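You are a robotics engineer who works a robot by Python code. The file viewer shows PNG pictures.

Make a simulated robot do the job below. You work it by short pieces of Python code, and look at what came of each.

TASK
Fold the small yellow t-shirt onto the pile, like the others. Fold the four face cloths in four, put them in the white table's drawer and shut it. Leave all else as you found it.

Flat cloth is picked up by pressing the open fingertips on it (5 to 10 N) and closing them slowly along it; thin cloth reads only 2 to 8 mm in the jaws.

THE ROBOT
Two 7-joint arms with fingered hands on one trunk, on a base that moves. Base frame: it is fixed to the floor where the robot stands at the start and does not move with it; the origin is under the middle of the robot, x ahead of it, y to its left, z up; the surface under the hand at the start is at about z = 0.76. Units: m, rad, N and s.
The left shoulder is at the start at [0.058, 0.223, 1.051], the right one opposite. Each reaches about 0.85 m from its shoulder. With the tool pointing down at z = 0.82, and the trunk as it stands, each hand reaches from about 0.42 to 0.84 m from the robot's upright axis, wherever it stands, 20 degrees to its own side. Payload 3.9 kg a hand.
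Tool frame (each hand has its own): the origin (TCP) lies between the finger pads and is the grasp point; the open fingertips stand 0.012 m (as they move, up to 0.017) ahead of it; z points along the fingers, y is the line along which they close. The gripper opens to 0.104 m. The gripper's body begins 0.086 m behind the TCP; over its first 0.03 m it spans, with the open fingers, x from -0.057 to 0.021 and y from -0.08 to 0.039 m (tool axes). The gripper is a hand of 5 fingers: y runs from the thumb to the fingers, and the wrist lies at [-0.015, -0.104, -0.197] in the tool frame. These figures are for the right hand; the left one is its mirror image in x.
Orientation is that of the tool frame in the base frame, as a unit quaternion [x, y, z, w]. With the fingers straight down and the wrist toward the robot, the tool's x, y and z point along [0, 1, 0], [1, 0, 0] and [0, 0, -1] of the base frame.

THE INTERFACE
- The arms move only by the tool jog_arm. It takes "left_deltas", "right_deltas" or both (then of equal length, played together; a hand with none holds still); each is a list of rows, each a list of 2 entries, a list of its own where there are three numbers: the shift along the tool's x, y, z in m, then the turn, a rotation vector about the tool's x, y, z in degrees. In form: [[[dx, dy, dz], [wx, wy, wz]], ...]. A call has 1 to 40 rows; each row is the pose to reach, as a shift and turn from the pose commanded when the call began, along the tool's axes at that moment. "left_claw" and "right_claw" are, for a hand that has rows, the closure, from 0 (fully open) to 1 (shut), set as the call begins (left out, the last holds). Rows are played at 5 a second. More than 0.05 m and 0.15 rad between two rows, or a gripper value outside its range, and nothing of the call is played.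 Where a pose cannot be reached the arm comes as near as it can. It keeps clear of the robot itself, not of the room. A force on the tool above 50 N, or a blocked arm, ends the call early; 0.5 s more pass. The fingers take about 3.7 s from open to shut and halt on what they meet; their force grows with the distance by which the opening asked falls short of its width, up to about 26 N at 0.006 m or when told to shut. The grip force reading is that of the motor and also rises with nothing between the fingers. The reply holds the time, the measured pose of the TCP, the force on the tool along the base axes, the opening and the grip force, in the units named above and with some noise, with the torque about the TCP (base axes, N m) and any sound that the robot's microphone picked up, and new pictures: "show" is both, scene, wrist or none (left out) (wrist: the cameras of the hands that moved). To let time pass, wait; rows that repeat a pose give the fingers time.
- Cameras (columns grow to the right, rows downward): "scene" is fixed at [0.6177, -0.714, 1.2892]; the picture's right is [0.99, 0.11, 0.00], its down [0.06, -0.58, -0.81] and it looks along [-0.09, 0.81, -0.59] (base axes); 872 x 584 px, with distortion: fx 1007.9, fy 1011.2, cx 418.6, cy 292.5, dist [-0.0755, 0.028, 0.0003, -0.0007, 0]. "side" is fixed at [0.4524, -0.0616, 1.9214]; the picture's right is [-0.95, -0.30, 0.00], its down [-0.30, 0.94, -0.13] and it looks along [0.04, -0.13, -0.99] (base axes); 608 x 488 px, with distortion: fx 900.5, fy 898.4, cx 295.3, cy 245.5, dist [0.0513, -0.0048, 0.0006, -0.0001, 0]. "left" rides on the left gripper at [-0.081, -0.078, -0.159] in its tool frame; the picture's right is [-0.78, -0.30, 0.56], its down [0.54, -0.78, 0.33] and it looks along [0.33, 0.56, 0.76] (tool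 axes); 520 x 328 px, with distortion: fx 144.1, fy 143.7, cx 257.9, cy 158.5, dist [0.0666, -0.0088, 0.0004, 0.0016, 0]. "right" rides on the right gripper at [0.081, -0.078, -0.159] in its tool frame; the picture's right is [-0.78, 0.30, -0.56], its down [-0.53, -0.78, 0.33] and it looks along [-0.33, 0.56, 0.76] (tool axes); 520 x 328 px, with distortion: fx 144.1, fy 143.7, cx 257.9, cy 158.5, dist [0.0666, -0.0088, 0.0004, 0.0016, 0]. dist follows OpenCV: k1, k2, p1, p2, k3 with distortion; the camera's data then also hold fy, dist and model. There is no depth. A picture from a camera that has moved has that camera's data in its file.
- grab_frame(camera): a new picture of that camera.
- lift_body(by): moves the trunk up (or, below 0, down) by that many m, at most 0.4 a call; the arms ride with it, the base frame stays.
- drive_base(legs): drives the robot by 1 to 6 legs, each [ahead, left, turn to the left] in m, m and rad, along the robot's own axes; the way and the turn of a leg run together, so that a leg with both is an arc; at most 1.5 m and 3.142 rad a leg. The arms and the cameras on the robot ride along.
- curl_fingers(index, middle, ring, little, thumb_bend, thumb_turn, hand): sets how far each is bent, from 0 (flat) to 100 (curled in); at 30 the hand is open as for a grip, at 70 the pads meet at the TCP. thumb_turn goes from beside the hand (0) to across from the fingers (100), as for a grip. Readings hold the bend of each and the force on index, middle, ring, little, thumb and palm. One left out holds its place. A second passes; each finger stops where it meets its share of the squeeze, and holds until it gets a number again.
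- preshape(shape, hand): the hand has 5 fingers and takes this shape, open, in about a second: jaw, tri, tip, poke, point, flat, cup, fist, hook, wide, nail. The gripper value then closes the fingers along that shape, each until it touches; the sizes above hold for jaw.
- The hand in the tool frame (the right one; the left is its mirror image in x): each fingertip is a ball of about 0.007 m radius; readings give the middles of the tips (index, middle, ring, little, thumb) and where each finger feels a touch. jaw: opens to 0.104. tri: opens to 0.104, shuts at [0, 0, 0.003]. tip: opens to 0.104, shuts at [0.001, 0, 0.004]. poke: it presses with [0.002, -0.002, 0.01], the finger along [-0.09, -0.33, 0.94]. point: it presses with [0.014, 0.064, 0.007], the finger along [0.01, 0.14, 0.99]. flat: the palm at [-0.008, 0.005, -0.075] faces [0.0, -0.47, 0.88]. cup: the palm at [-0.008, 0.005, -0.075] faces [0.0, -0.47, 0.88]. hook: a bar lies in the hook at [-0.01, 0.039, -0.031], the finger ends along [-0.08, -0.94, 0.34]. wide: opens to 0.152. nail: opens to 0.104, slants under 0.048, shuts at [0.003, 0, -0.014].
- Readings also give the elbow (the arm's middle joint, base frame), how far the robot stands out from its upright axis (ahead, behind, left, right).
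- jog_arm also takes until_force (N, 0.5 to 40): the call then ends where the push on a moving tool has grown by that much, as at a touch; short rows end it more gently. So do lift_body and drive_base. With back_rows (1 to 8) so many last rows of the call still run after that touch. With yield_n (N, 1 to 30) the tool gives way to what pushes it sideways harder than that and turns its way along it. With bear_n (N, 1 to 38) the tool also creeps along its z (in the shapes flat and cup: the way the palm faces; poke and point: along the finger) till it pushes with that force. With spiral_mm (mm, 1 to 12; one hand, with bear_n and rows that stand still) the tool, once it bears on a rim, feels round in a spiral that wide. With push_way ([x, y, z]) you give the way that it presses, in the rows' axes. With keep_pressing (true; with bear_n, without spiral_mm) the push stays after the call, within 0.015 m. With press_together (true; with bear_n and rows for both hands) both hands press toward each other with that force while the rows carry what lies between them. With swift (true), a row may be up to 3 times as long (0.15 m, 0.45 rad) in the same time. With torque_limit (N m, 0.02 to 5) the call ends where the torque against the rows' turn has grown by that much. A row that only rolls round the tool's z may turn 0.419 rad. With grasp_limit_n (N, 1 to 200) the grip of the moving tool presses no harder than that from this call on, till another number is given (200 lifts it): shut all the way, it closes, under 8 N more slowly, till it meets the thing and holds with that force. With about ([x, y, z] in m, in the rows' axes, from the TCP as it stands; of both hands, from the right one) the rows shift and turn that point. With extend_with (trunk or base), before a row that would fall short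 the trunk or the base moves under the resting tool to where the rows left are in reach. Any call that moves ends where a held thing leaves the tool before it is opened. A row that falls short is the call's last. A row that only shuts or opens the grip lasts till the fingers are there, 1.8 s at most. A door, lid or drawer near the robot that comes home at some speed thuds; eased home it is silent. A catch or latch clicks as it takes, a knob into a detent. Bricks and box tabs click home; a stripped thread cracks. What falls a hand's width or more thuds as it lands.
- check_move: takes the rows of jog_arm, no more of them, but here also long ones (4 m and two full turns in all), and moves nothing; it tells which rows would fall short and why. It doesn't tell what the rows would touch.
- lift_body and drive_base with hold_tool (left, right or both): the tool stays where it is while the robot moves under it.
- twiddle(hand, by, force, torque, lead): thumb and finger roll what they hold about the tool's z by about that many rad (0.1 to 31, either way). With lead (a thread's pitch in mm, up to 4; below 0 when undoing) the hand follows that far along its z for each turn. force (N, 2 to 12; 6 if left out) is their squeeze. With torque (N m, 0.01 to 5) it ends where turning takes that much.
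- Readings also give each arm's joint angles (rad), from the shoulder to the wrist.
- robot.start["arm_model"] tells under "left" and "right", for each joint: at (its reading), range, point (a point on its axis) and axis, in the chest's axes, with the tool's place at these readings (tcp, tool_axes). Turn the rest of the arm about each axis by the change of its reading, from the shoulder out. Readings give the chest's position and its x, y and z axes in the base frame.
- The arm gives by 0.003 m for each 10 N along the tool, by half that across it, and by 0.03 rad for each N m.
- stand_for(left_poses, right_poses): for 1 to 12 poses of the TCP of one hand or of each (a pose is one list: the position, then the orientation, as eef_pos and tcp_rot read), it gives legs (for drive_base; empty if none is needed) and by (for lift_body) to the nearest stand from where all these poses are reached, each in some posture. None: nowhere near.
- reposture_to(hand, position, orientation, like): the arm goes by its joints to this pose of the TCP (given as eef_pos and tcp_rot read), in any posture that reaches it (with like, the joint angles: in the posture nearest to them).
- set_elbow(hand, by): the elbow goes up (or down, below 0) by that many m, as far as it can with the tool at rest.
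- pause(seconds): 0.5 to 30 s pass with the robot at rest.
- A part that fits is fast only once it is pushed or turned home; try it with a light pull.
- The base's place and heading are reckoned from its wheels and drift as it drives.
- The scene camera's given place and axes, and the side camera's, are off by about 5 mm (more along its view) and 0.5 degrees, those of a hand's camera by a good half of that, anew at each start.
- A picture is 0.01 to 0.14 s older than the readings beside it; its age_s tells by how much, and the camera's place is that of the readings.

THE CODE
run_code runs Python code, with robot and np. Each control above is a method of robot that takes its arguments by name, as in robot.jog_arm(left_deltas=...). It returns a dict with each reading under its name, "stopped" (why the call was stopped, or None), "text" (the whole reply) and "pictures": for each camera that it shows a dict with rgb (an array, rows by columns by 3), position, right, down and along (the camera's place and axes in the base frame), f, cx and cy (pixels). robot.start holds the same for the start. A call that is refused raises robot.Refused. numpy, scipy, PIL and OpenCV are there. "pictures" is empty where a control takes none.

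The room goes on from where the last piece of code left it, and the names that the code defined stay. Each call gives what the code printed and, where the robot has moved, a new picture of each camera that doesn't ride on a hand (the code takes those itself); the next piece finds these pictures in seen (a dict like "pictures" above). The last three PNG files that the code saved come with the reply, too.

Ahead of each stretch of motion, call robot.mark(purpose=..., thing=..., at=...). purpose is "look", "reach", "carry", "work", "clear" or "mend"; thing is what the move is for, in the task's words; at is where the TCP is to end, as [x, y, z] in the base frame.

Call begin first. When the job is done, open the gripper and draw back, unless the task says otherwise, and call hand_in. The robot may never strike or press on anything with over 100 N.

Request:
begin()

```text
The code runs in /workdir/runs/start0.
time: 0.0
left_eef_pos: [0.5519, 0.0363, 0.8939]
left_tcp_rot: [0.706, 0.708, -0.001, -0.001]
left_contact_force: [0.0, 0.0, 0.0]
left_ft_torque: [0.0, 0.0, 0.0]
left_grip_width: 0.1036
left_gripper_force: 0.0
left_shape: jaw
left_bend: [30.0, 30.0, 30.0, 30.0, 30.0, 97.0]
left_finger forces: [0.0, 0.1, 0.0, 0.0, 0.1, 0.0]
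left_fingertips: [[-0.0055, 0.0576, 0.0027], [0.0114, 0.0587, 0.0045], [0.028, 0.0598, 0.0001], [0.042, 0.0575, -0.018], [0.0003, -0.0592, 0.0016]]
left_joint angles: [1.557, 0.389, -1.22, 1.785, 0.829, -1.689, 1.215]
left_elbow: [0.364, 0.33, 1.003]
right_eef_pos: [0.3691, -0.3433, 0.9055]
right_tcp_rot: [0.707, 0.707, 0.0, -0.001]
right_contact_force: [0.0, 0.0, 0.0]
right_ft_torque: [0.0, 0.0, 0.0]
right_grip_width: 0.1036
right_gripper_force: 0.1
right_shape: jaw
right_bend: [30.0, 30.0, 30.0, 30.0, 30.0, 97.0]
right_finger forces: [0.1, 0.0, 0.0, 0.0, 0.1, 0.0]
right_fingertips: [[0.0061, 0.0582, 0.0026], [-0.0109, 0.0584, 0.0038], [-0.0277, 0.0589, -0.0003], [-0.0427, 0.0569, -0.0189], [-0.0006, -0.0596, 0.0024]]
right_joint angles: [0.426, 2.206, -0.363, 2.452, 1.349, -0.616, 1.005]
right_elbow: [0.027, -0.491, 1.238]
trunk travel left (down, up): [-0.175, 0.216]
robot x, y, heading: [-0.001, -0.0011, 0.003]
stands out: [0.63, 0.42, 0.4, 0.57]
chest position: [0.0193, -0.0014, 1.0573]
chest axes: [[0.986, 0.0002, -0.167], [0.0, 1.0, 0.0013], [0.167, -0.0013, 0.986]]
at 0 s; pictures: scene, side
```

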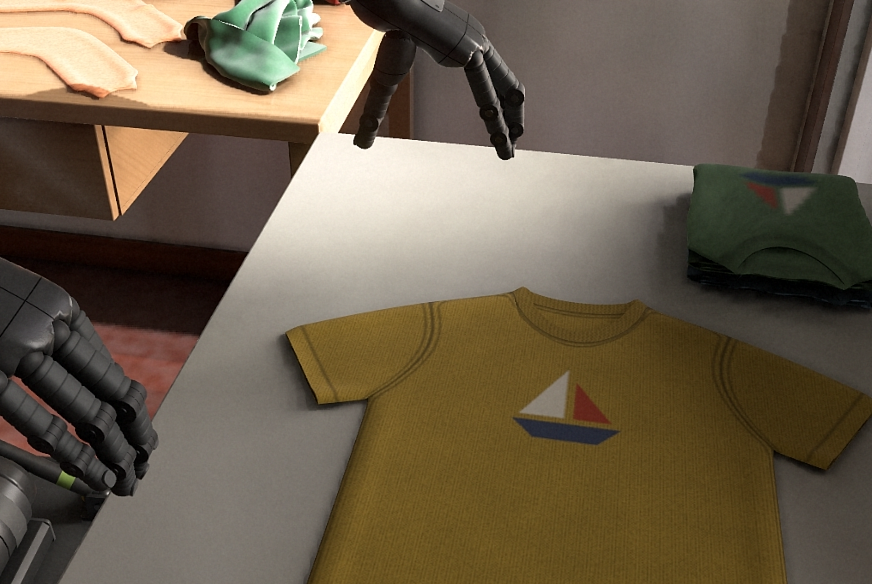

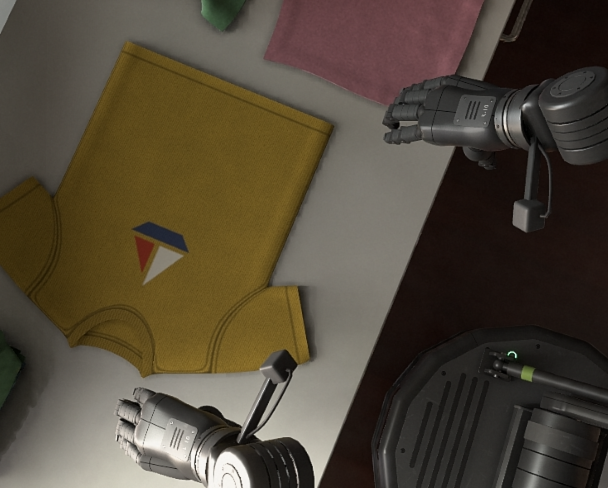

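```python
from PIL import Image
import cv2, os
print(robot.start.keys())
print(robot.start['pictures'].keys())
P={}
for c in ['scene','side','left','right']:
    r=robot.grab_frame(camera=c)
    p=r['pictures'][c]
    P[c]=p
    print(c,{k:v for k,v in p.items() if k!='rgb'})
for c in ['left','right']:
    Image.fromarray(P[c]['rgb']).resize((1560,984),Image.LANCZOS).save(f'{c}.png')
print(robot.start['arm_model'])
print([m for m in dir(robot) if not m.startswith('_')])
```

```text
dict_keys(['stopped', 'text', 'time', 'left_eef_pos', 'left_tcp_rot', 'left_contact_force', 'left_ft_torque', 'left_grip_width', 'left_gripper_force', 'left_shape', 'left_bend', 'left_finger forces', 'left_fingertips', 'left_joint angles', 'left_elbow', 'right_eef_pos', 'right_tcp_rot', 'right_contact_force', 'right_ft_torque', 'right_grip_width', 'right_gripper_force', 'right_shape', 'right_bend', 'right_finger forces', 'right_fingertips', 'right_joint angles', 'right_elbow', 'trunk travel left (down, up)', 'robot x, y, heading', 'stands out', 'chest position', 'chest axes', 'pictures', 'arm_model'])
dict_keys(['scene', 'right', 'left', 'side'])
scene {'position': array([ 0.6177, -0.714 ,  1.2892]), 'right': array([0.9939, 0.1107, 0.    ]), 'down': array([ 0.0649, -0.5827, -0.8101]), 'along': array([-0.0896,  0.8051, -0.5863]), 'f': 1007.9, 'cx': 418.6, 'cy': 292.5, 'fy': 1011.2, 'dist': array([-0.0755,  0.028 ,  0.0003, -0.0007,  0.    ]), 'model': 'radial', 'age_s': 0.046}
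side {'position': array([ 0.4524, -0.0616,  1.9214]), 'right': array([-0.9529, -0.3031,  0.    ]), 'down': array([-0.3005,  0.9447, -0.1313]), 'along': array([ 0.0398, -0.1251, -0.9913]), 'f': 900.5, 'cx': 295.3, 'cy': 245.5, 'fy': 898.4, 'dist': array([ 0.0513, -0.0048,  0.0006, -0.0001,  0.    ]), 'model': 'radial', 'age_s': 0.048}
left {'position': array([ 0.4738, -0.0449,  1.0536]), 'right': array([-0.2939, -0.7774, -0.556 ]), 'down': array([-0.779 ,  0.5319, -0.3318]), 'along': array([ 0.5538,  0.3357, -0.762 ]), 'f': 144.1, 'cx': 257.9, 'cy': 158.5, 'fy': 143.7, 'dist': array([ 0.0666, -0.0088,  0.0004,  0.0016,  0.    ]), 'model': 'radial', 'age_s': 0.05}
right {'position': array([ 0.2917, -0.2629,  1.0644]), 'right': array([ 0.2965, -0.7765,  0.5559]), 'down': array([-0.7771, -0.5345, -0.3322]), 'along': array([ 0.555 , -0.3336, -0.762 ]), 'f': 144.1, 'cx': 257.9, 'cy': 158.5, 'fy': 143.7, 'dist': array([ 0.0666, -0.0088,  0.0004,  0.0016,  0.    ]), 'model': 'radial', 'age_s': 0.026}
{'left': {'at': [1.55753, 0.38903, -1.21964, 1.78617, 0.8299, -1.68913, 1.21492], 'range': [[-1.15192, 2.96706], [-0.40143, 2.56563], [-2.56563, 2.56563], [0.03491, 2.51327], [-2.86234, 2.86234], [-2.00713, 2.00713], [-3.00197, 3.00197]], 'point': [[0.0387, 0.1549, 0.0003], [0.0387, 0.2244, 0.0002], [0.1296, 0.2617, -0.001], [0.349, 0.3312, 0.0032], [0.3836, 0.245, 0.0369], [0.4152, 0.0539, 0.1059], [0.4552, 0.0538, 0.0681]], 'axis': [[-0.0002, -1.0, 0.0013], [0.012, 0.0013, 0.9999], [-0.9253, -0.379, 0.0116], [0.1191, -0.3196, -0.94], [-0.154, 0.9294, -0.3355], [-0.6433, -0.352, -0.6799], [-0.7265, 0.0005, 0.6872]], 'slides': [False, False, False, False, False, False, False], 'tcp': [0.5511, 0.0386, -0.0712], 'tool_axes': [[-0.0023, 1.0, -0.0031], [0.986, 0.0028, 0.1667], [0.1667,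 -0.0027, -0.986]]}, 'right': {'at': [0.42621, 2.2061, -0.36303, 2.45289, 1.34931, -0.6161, 1.00548], 'range': [[-1.15192, 2.96706], [-0.40143, 2.56563], [-2.56563, 2.56563], [0.03491, 2.51327], [-2.86234, 2.86234], [-2.00713, 2.00713], [-3.00197, 3.00197]], 'point': [[0.0386, -0.1522, 0.0007], [0.0386, -0.2217, 0.0007], [0.0144, -0.3007, 0.0539], [-0.0226, -0.4894, 0.1805], [0.0672, -0.4557, 0.1568], [0.2329, -0.3556, 0.0876], [0.2729, -0.3557, 0.0498]], 'axis': [[-0.0002, -1.0, 0.0013], [-0.9101, -0.0003, -0.4145], [-0.2461, -0.8042, 0.541], [0.0115, 0.5558, 0.8313], [0.806, 0.4869, -0.3366], [0.5799, -0.5353, 0.6141], [0.7265, -0.0014, -0.6872]], 'slides': [False, False, False, False, False, False, False], 'tcp': [0.3688, -0.3409, -0.0895], 'tool_axes': [[0.0008, 1.0, -0.0013], [0.986, -0.0006, 0.1666], [0.1666, -0.0014, -0.986]]}}
['Refused', 'start']
at 0 s; pictures: left.png, right.png
```

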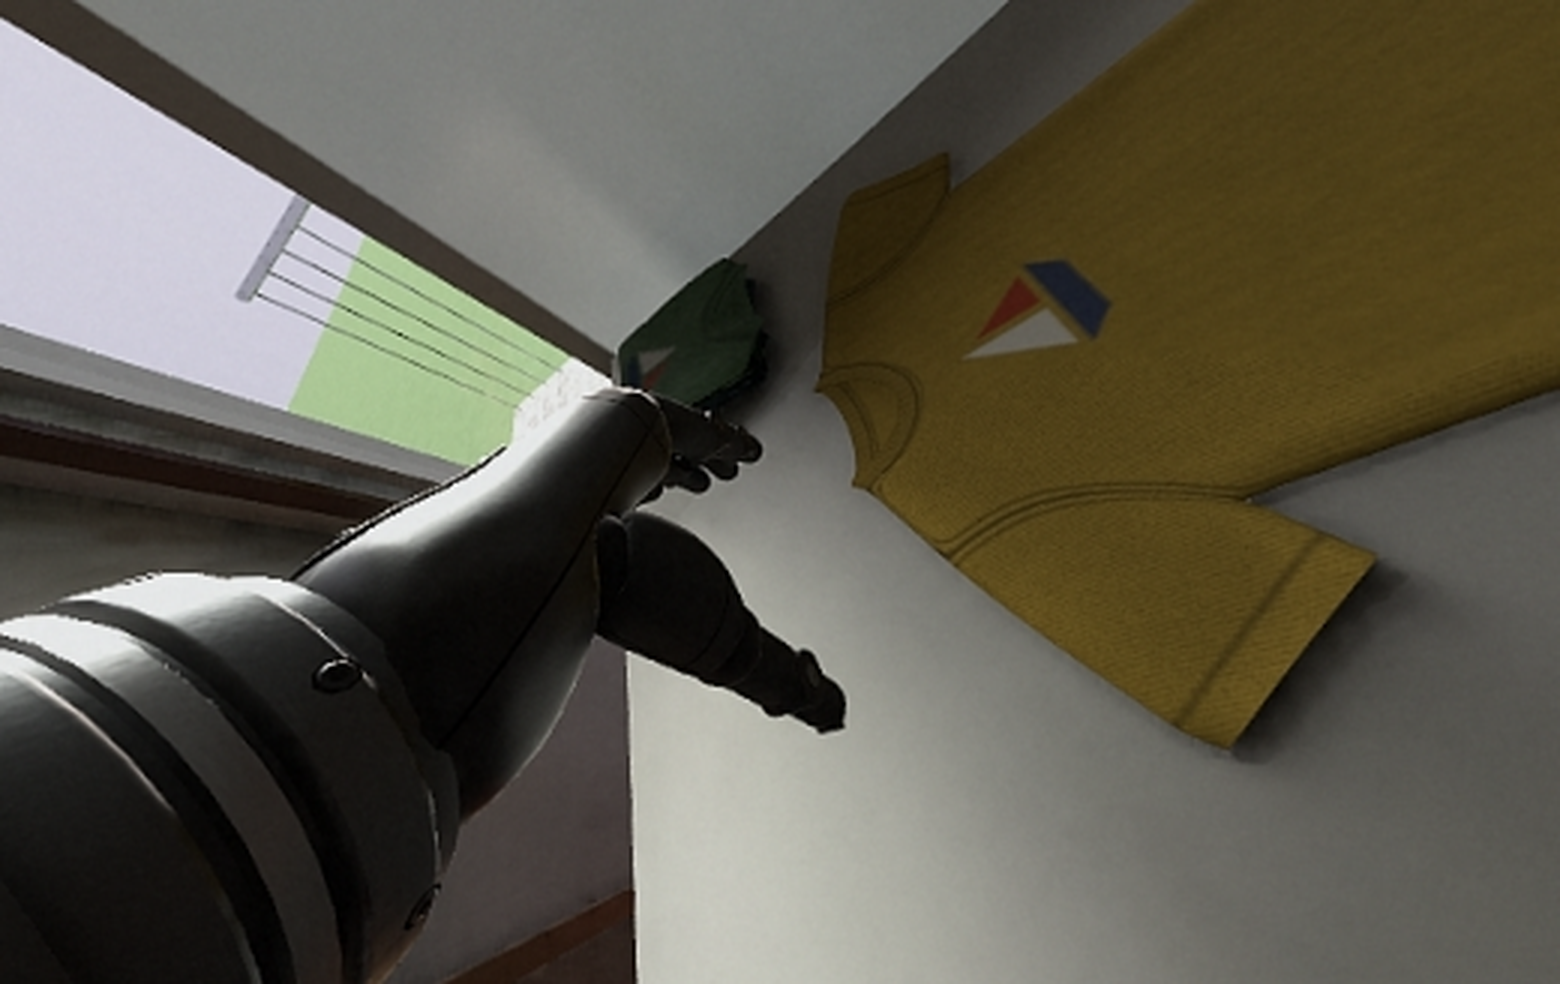

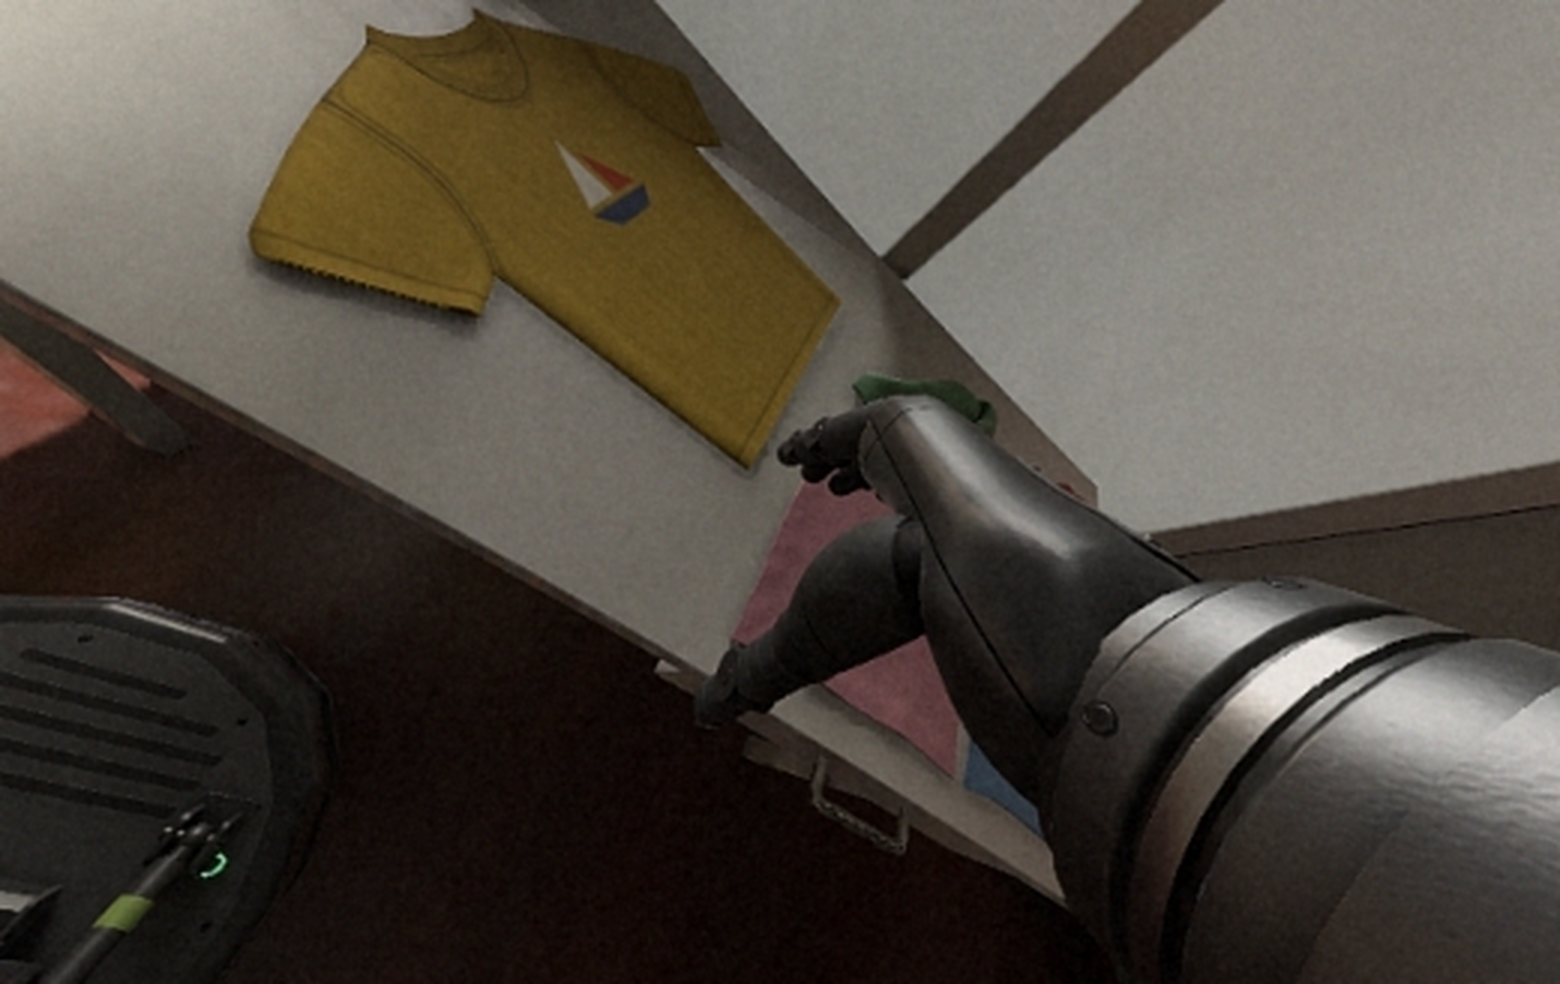

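```python
from scipy.spatial.transform import Rotation as Rot
def K_of(p): return np.array([[p['f'],0,p['cx']],[0,p.get('fy',p['f']),p['cy']],[0,0,1.]])
def R_of(p):
    R=np.array([p['right'],p['down'],p['along']],float)
    u,s,vt=np.linalg.svd(R); return u@vt
def proj(p,X):
    X=np.atleast_2d(np.array(X,float)); c=(X-p['position'])@R_of(p).T
    z=c[:,2]; x=c[:,0]/z; y=c[:,1]/z
    k1,k2,p1,p2,k3=p['dist']; r2=x*x+y*y
    f=1+k1*r2+k2*r2*r2+k3*r2**3
    xd=x*f+2*p1*x*y+p2*(r2+2*x*x); yd=y*f+p1*(r2+2*y*y)+2*p2*x*y
    uv=np.stack([p['f']*xd+p['cx'],p['fy']*yd+p['cy']],1)
    uv[(z<=0.01)|(r2>5.0)]=-1e4
    return uv
def ray(p,uv):
    uv=np.atleast_2d(np.array(uv,float))
    xd=(uv[:,0]-p['cx'])/p['f']; yd=(uv[:,1]-p['cy'])/p['fy']
    k1,k2,p1,p2,k3=p['dist']; x=xd.copy(); y=yd.copy()
    for i in range(60):
        r2=x*x+y*y; f=1+k1*r2+k2*r2*r2+k3*r2**3
        x=(xd-(2*p1*x*y+p2*(r2+2*x*x)))/f; y=(yd-(p1*(r2+2*y*y)+2*p2*x*y))/f
    d=np.stack([x,y,np.ones_like(x)],1)@R_of(p)
    return d/np.linalg.norm(d,axis=1,keepdims=True)
def unproj(p,uv,z=0.76):
    d=ray(p,uv); t=(z-p['position'][2])/d[:,2]
    return p['position']+d*t[:,None]
def tri(obs):
    A=np.zeros((3,3));b=np.zeros(3)
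    for p,uv in obs:
        d=ray(p,uv)[0]; M=np.eye(3)-np.outer(d,d); A+=M; b+=M@p['position']
    X=np.linalg.solve(A,b)
    return X,[np.round(proj(p,X)[0]-uv,1) for p,uv in obs]
def ortho(p,xr=(0.2,1.1),yr=(-0.7,0.3),z=0.76,res=0.001,grid=0.05,gain=1.0,gamma=0.7,pts=None):
    # up = +x, left = +y
    xs=np.arange(xr[1],xr[0],-res); ys=np.arange(yr[1],yr[0],-res)
    Xg,Yg=np.meshgrid(xs,ys,indexing='ij')
    uv=proj(p,np.stack([Xg.ravel(),Yg.ravel(),np.full(Xg.size,z)],1)).astype(np.float32)
    im=cv2.remap(p['rgb'],uv[:,0].reshape(Xg.shape),uv[:,1].reshape(Xg.shape),cv2.INTER_CUBIC)
    im=(np.clip((im/255.*gain),0,1)**gamma*255).astype(np.uint8)
    if grid:
        ov=im.copy()
        for x in np.arange(np.ceil(xr[0]/grid-1e-6)*grid,xr[1]+1e-6,grid):
            r=int(round((xr[1]-x)/res)); cv2.line(ov,(0,r),(im.shape[1],r),(0,255,255),1)
        for y in np.arange(np.ceil(yr[0]/grid-1e-6)*grid,yr[1]+1e-6,grid):
            c=int(round((yr[1]-y)/res)); cv2.line(ov,(c,0),(c,im.shape[0]),(0,255,255),1)
        im=cv2.addWeighted(ov,0.25,im,0.75,0)
        for x in np.arange(np.ceil(xr[0]/grid-1e-6)*grid,xr[1]+1e-6,grid):
            r=int(round((xr[1]-x)/res)); cv2.putText(im,f'{x:.2f}',(2,r-2),0,0.4,(255,255,255),1)
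        for y in np.arange(np.ceil(yr[0]/grid-1e-6)*grid,yr[1]+1e-6,grid):
            c=int(round((yr[1]-y)/res)); cv2.putText(im,f'{y:.2f}',(c+2,12),0,0.4,(255,255,255),1)
    if pts is not None:
        for q in pts:
            cv2.circle(im,(int(round((yr[1]-q[1])/res)),int(round((xr[1]-q[0])/res))),4,(255,0,255),1)
    return im
def save(im,n): Image.fromarray(im).save(n+'.png')
def crop(p,box,s=4,gamma=0.7):
    im=p['rgb'][box[1]:box[3],box[0]:box[2]]
    im=((im/255.)**gamma*255).astype(np.uint8)
    return cv2.resize(im,None,fx=s,fy=s,interpolation=cv2.INTER_CUBIC)
save(ortho(P['scene'],xr=(0.2,1.15),yr=(-0.6,0.5)),'o_scene')
save(ortho(P['side'],xr=(0.2,1.15),yr=(-0.6,0.5)),'o_side')
save(ortho(P['right'],xr=(0.0,1.3),yr=(-1.6,0.3),res=0.0015,grid=0.1),'o_right')
```

```text
at 0 s; pictures: o_scene.png, o_side.png, o_right.png
```

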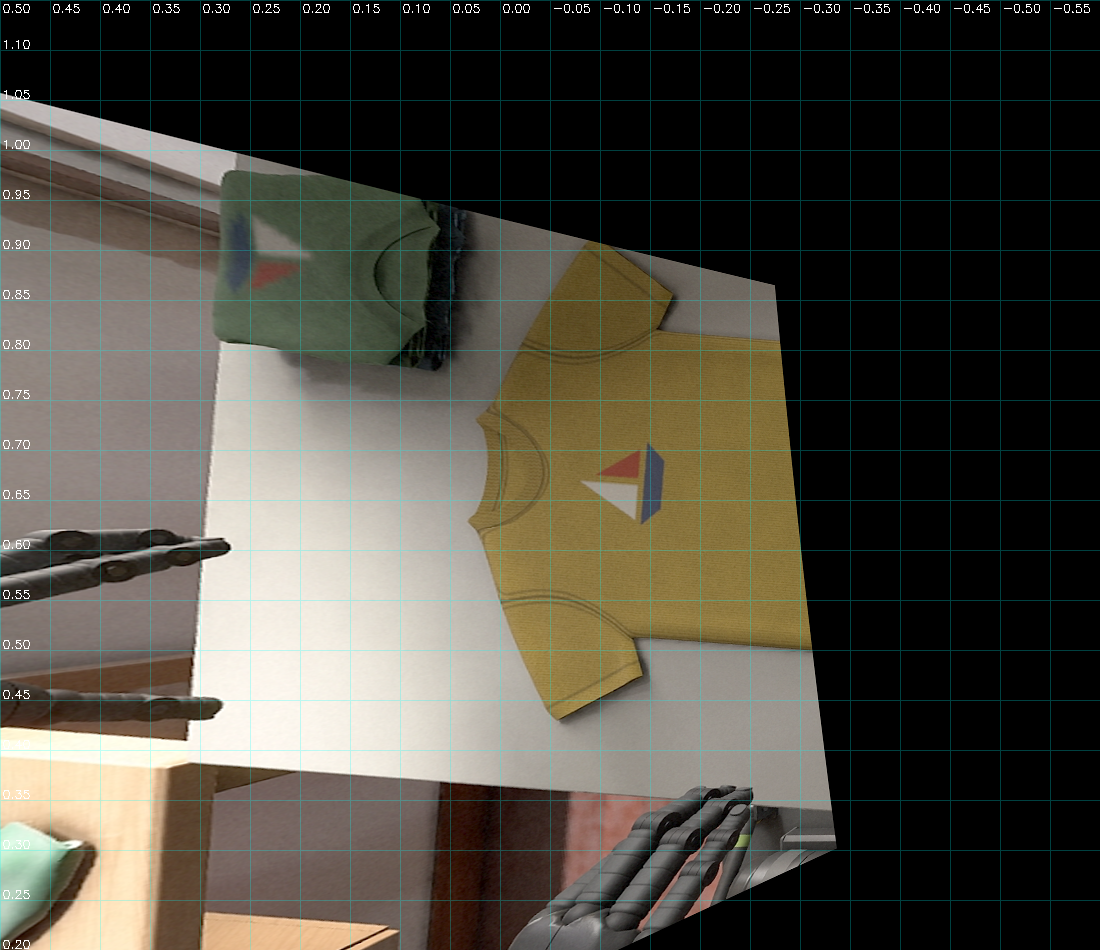

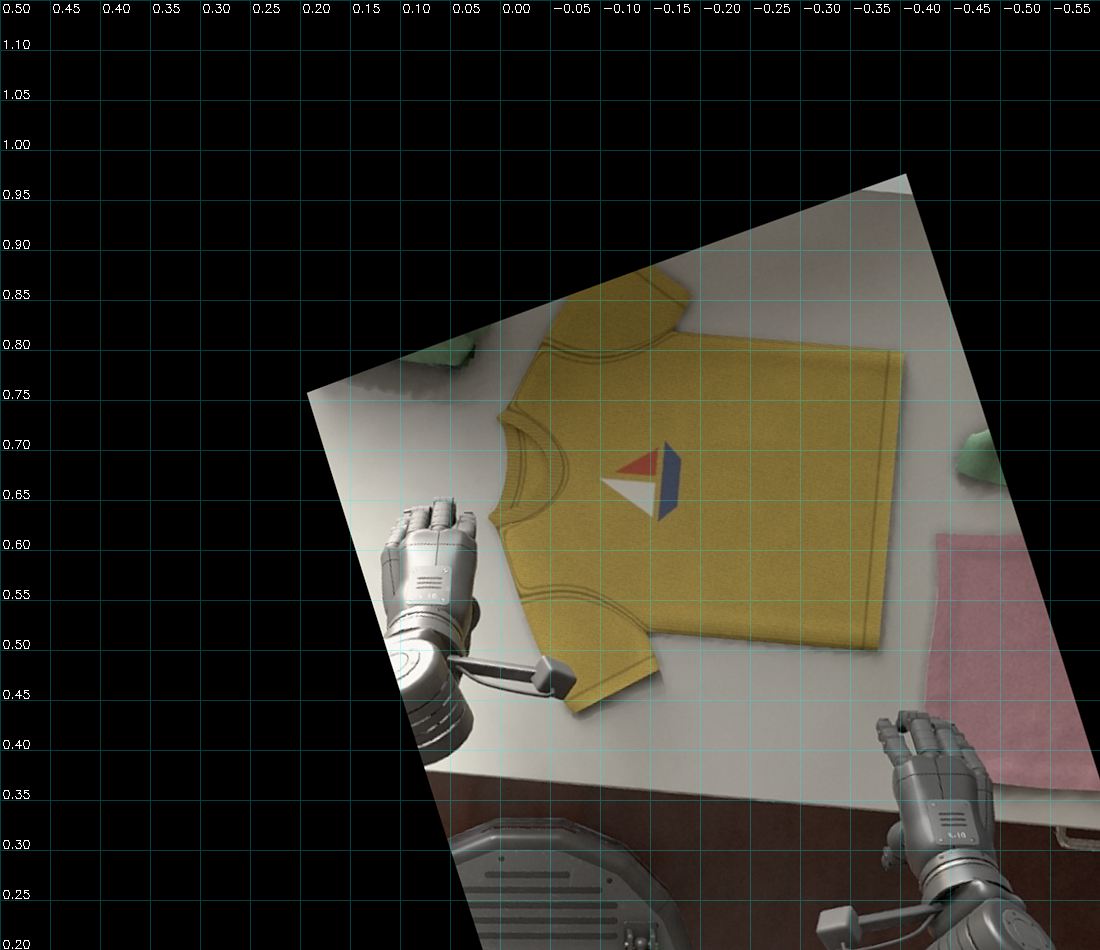

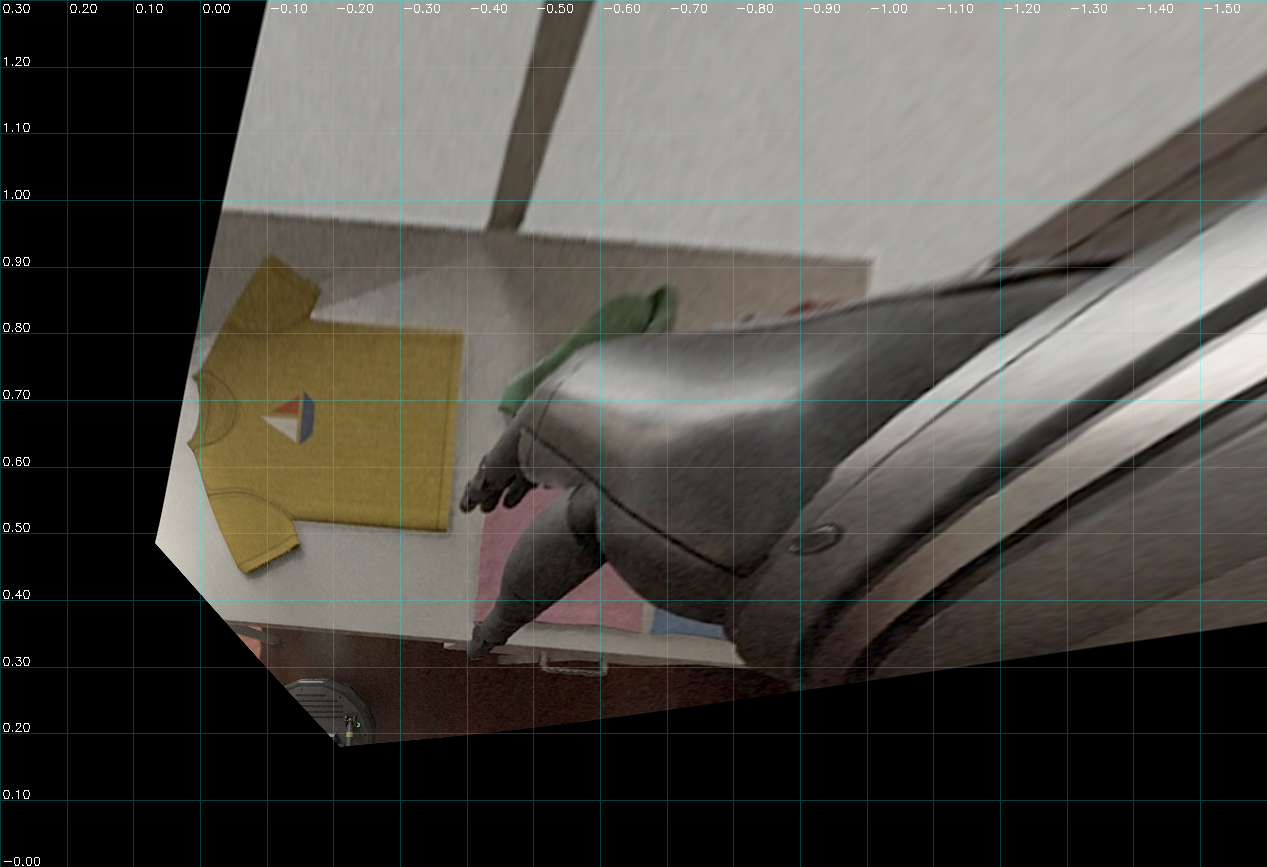

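```python
save(crop(P['scene'],(660,140,872,330),6,0.5),'a')
save(crop(P['left'],(180,60,300,170),10,0.5),'b')
save(crop(P['right'],(200,190,380,320),7,0.5),'c')
```

```text
at 0 s; pictures: a.png, b.png, c.png
```

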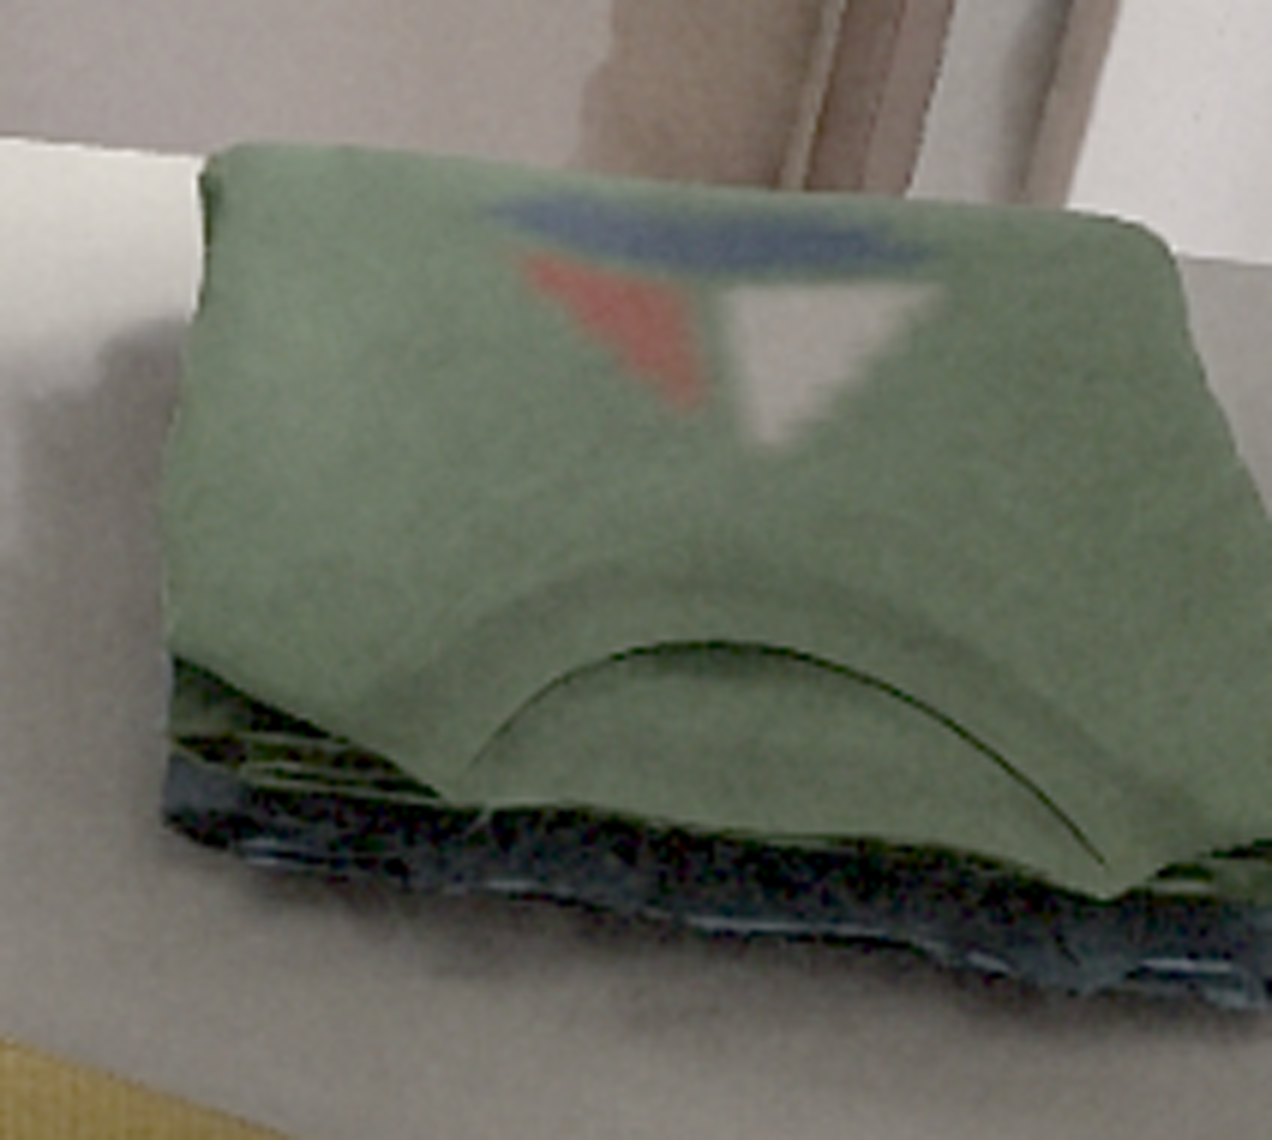

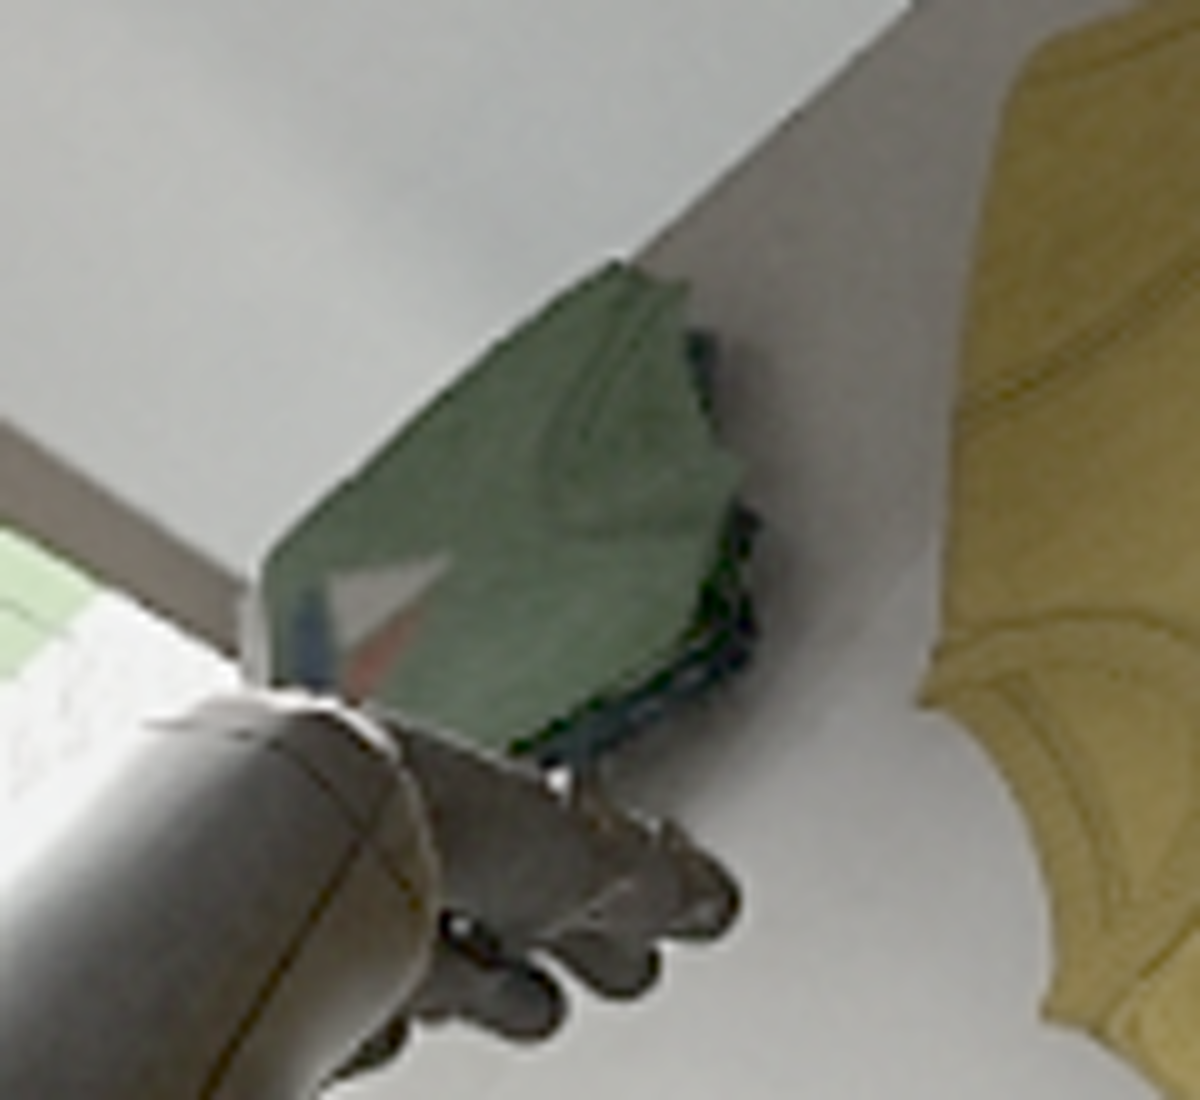

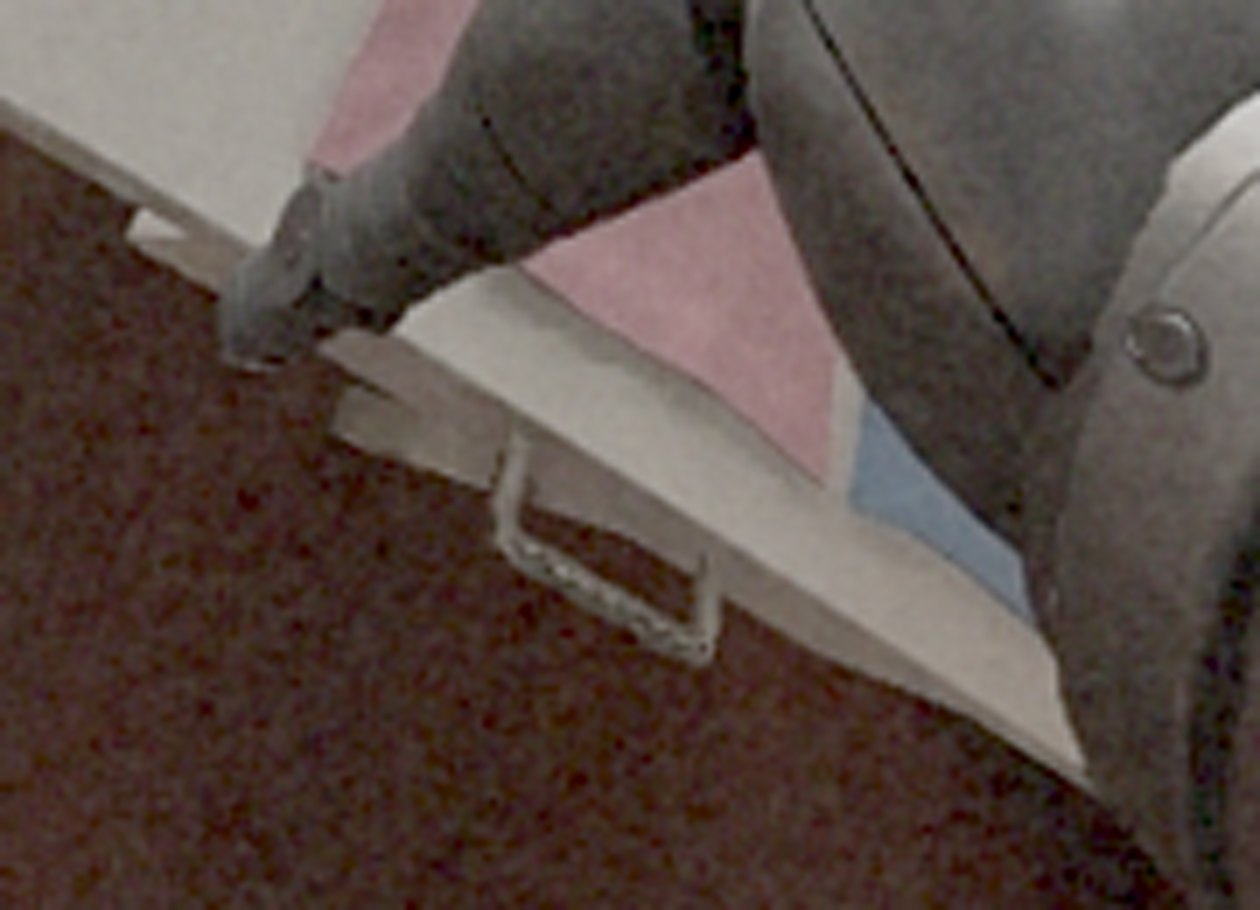

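```python
import time
def avg(c,n=4):
    ps=[robot.grab_frame(camera=c)['pictures'][c] for i in range(n)]
    p=dict(ps[0]); p['rgb']=np.mean([q['rgb'] for q in ps],0).astype(np.uint8); return p
t=time.time()
for c in P: P[c]=avg(c,3)
print(time.time()-t)
P0=dict(P)
sc=lambda u,v:np.array([660+(u+.5)/6-.5,140+(v+.5)/6-.5])
lf=lambda u,v:np.array([180+(u+.5)/10-.5,60+(v+.5)/10-.5])
print('sail tip',tri([(P['scene'],sc(765,455)),(P['left'],lf(455,550))]))
print('collar near',tri([(P['scene'],sc(455,803)),(P['left'],lf(745,468))]))
print('collar far',tri([(P['scene'],sc(1110,895)),(P['left'],lf(692,283))]))
# yellow shirt features
l3=lambda u,v:np.array([(u+.5)/3-.5,(v+.5)/3-.5])
feat={'sailtip':[(569,370),(143,287),l3(960,358),l3(553,138)],
'collarN':[(522,287),(143,377),l3(852,487),l3(366,25)],
'collarF':[(638,300),(72,347),l3(815,390),l3(474,8)],
'pitN':[(368,400),(268,286),l3(1250,498),l3(497,273)],
'hullN':[(513,418),(189,252),l3(1096,340),l3(592,213)]}
for k,v in feat.items():
    cams=[P[c] for c in ['scene','side','left','right']]
    print(k,tri([(c,np.array(u,float)) for c,u in zip(cams,v)]))
    print('   ',[np.round(unproj(c,u,0.763)[0,:2],4) for c,u in zip(cams,v)])
save(ortho(P['left'],xr=(0.3,1.1),yr=(-0.45,0.4),z=0.763),'a')
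save(ortho(P['scene'],xr=(0.7,1.05),yr=(-0.05,0.3),z=0.795,res=0.0005,gamma=0.5),'b')
save(ortho(P['left'],xr=(0.7,1.05),yr=(-0.05,0.3),z=0.795,res=0.0005,gamma=0.5),'c')
```

```text
3.8018856048583984
sail tip (array([0.87283302, 0.11781778, 0.80213512]), [array([ 1. , -1.8]), array([0.6, 0.3])])
collar near (array([0.81197347, 0.0206723 , 0.7989032 ]), [array([ 1.6, -2.2]), array([0.7, 0.4])])
collar far (array([0.90357855, 0.01196984, 0.79563631]), [array([ 1.1, -1.6]), array([0.5, 0.3])])
sailtip (array([ 0.66974036, -0.09192727,  0.76896923]), [array([0.9, 1. ]), array([-2.3,  3.2]), array([3.4, 0.2]), array([ 0.3, -1.3])])
    [array([ 0.6696, -0.0836]), array([ 0.6694, -0.0969]), array([ 0.6792, -0.0883]), array([ 0.6726, -0.0904])]
collarN (array([0.62973706, 0.01667256, 0.76894596]), [array([1.3, 1.5]), array([-0.4,  4.5]), array([ 3.1, -0.9]), array([-1. , -2.7])])
    [array([0.6286, 0.0272]), array([0.632 , 0.0116]), array([0.6351, 0.0253]), array([0.6321, 0.0174])]
collarF (array([0.72943406, 0.00825216, 0.76905865]), [array([-0.7,  1.4]), array([-2. ,  4.2]), array([ 2.6, -0.5]), array([-0. , -2.3])])
    [array([0.7315, 0.0189]), array([0.7303, 0.0029]), array([0.7391, 0.0162]), array([0.7316, 0.0095])]
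pitN (array([ 0.51671364, -0.1420403 ,  0.76777658]), [array([2.4, 0.1]), array([-1.4,  3.1]), array([5.1, 0.1]), array([0.6, 0.5])])
    [array([ 0.5139, -0.1369]), array([ 0.5165, -0.1468]), array([ 0.5199, -0.1399]), array([ 0.5204, -0.1388])]
hullN (array([ 0.62737431, -0.15154574,  0.76865936]), [array([1. , 0.6]), array([-2. ,  4.2]), array([ 3.5, -0.4]), array([1., 0.])])
    [array([ 0.6267, -0.1449]), array([ 0.6276, -0.158 ]), array([ 0.6335, -0.1498]), array([ 0.6315, -0.1479])]
at 0 s; pictures: a.png, b.png, c.png
```

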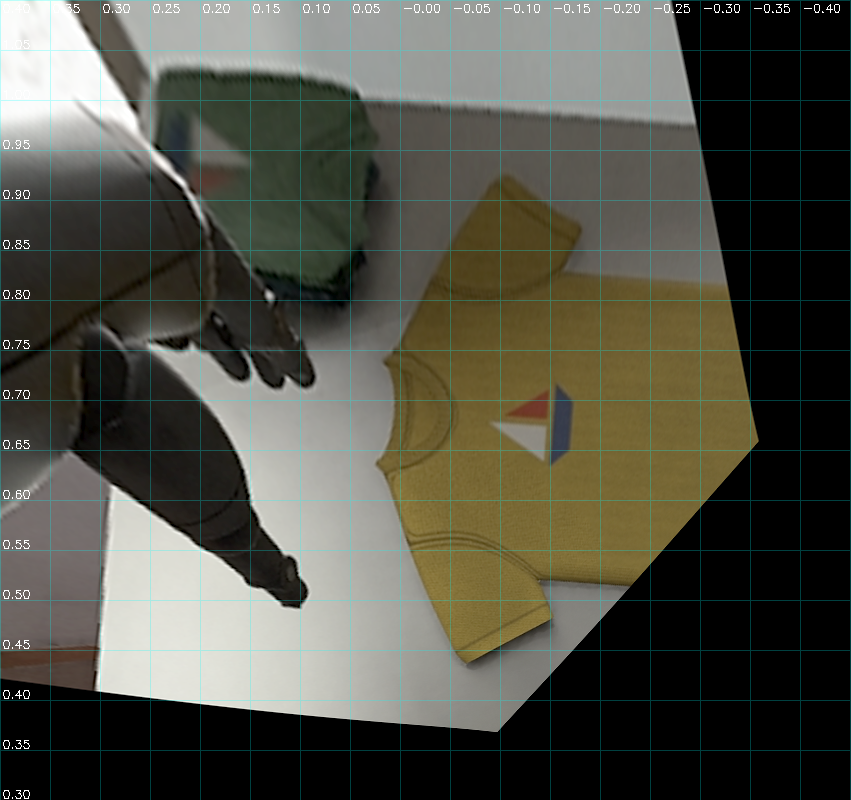

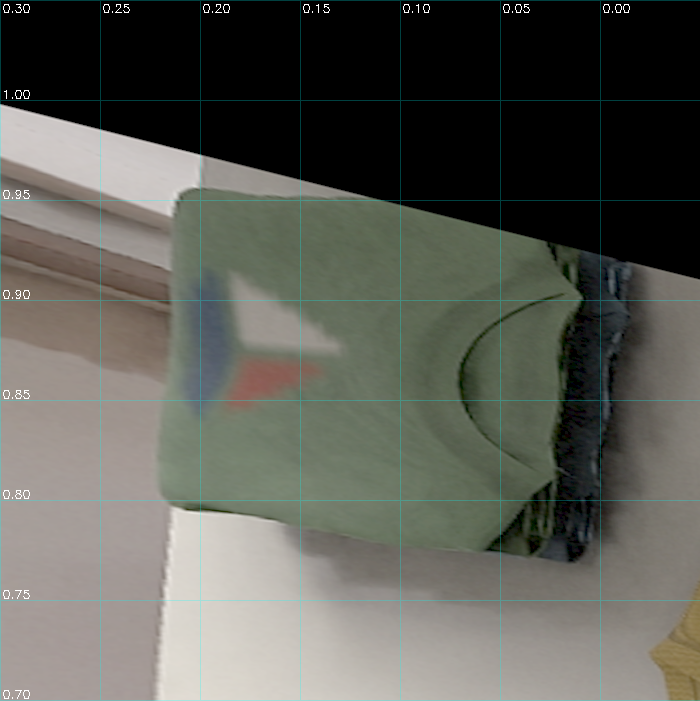

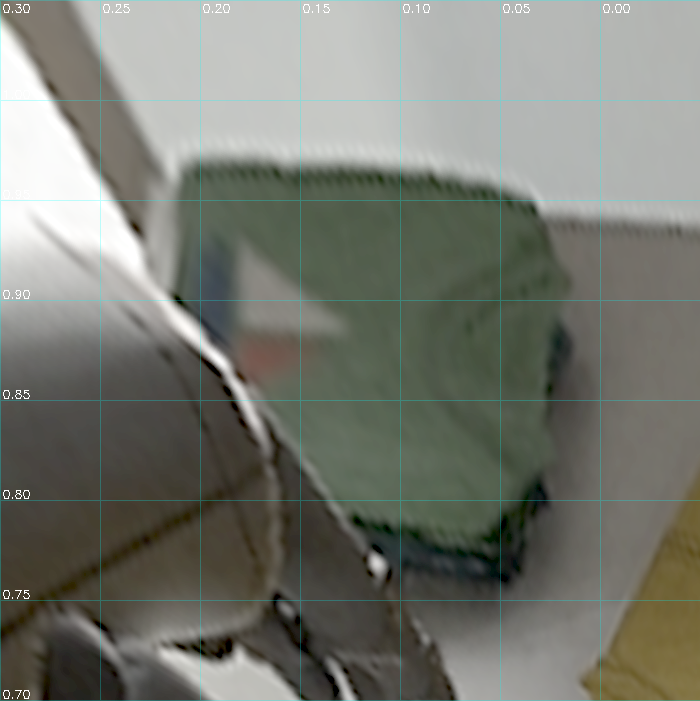

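```python
S=robot.start
def pose(st,h): return np.array(st[h+'_eef_pos'],float),Rot.from_quat(st[h+'_tcp_rot'])
def tips(st,h):
    p,R=pose(st,h); return p+R.apply(np.array(st[h+'_fingertips']))
def overlay(p,X,box,s=5,rad=0.007,gamma=0.5):
    im=crop(p,box,s,gamma)
    uv=proj(p,X)
    for q,x in zip(uv,np.atleast_2d(X)):
        r=rad*p['f']/np.dot(x-p['position'],p['along'])*s
        cv2.circle(im,(int((q[0]-box[0]+.5)*s),int((q[1]-box[1]+.5)*s)),max(2,int(r)),(255,0,0),1)
    return im
T=np.vstack([tips(S,'left'),tips(S,'right')])
a=overlay(P['scene'],T,(330,60,550,180),4); b=overlay(P['scene'],T,(0,410,220,530),4)
c=overlay(P['side'],T,(90,370,200,480),4); d=overlay(P['side'],T,(360,70,470,180),4)
save(np.vstack([a,b,np.hstack([c,d])]),'a')
save(np.hstack([overlay(P['left'],T[:5],(190,110,310,260),6),overlay(P['right'],T[5:],(210,110,330,260),6)]),'b')
print(robot.check_move(left_deltas=[[[0.1,0.35,0.08],[0,0,0]]])['text'])
```

```text
left hand would fall short: row 1 (row 1: the arm is stretched; short by 0.124 m and 0.0 rad; no clear posture reaches the last pose from here; it does with the base 0.1 m ahead and 0.0 to the left and the trunk moved by -0.15; with extend_with the robot looks for a place from which the rows are in reach)
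left fingertips at the last pose, as now bent (base frame): [[0.959, 0.132, 0.812], [0.96, 0.149, 0.811], [0.961, 0.166, 0.815], [0.958, 0.181, 0.834], [0.842, 0.138, 0.813]]
at 0 s; pictures: scene, side, a.png, b.png
```

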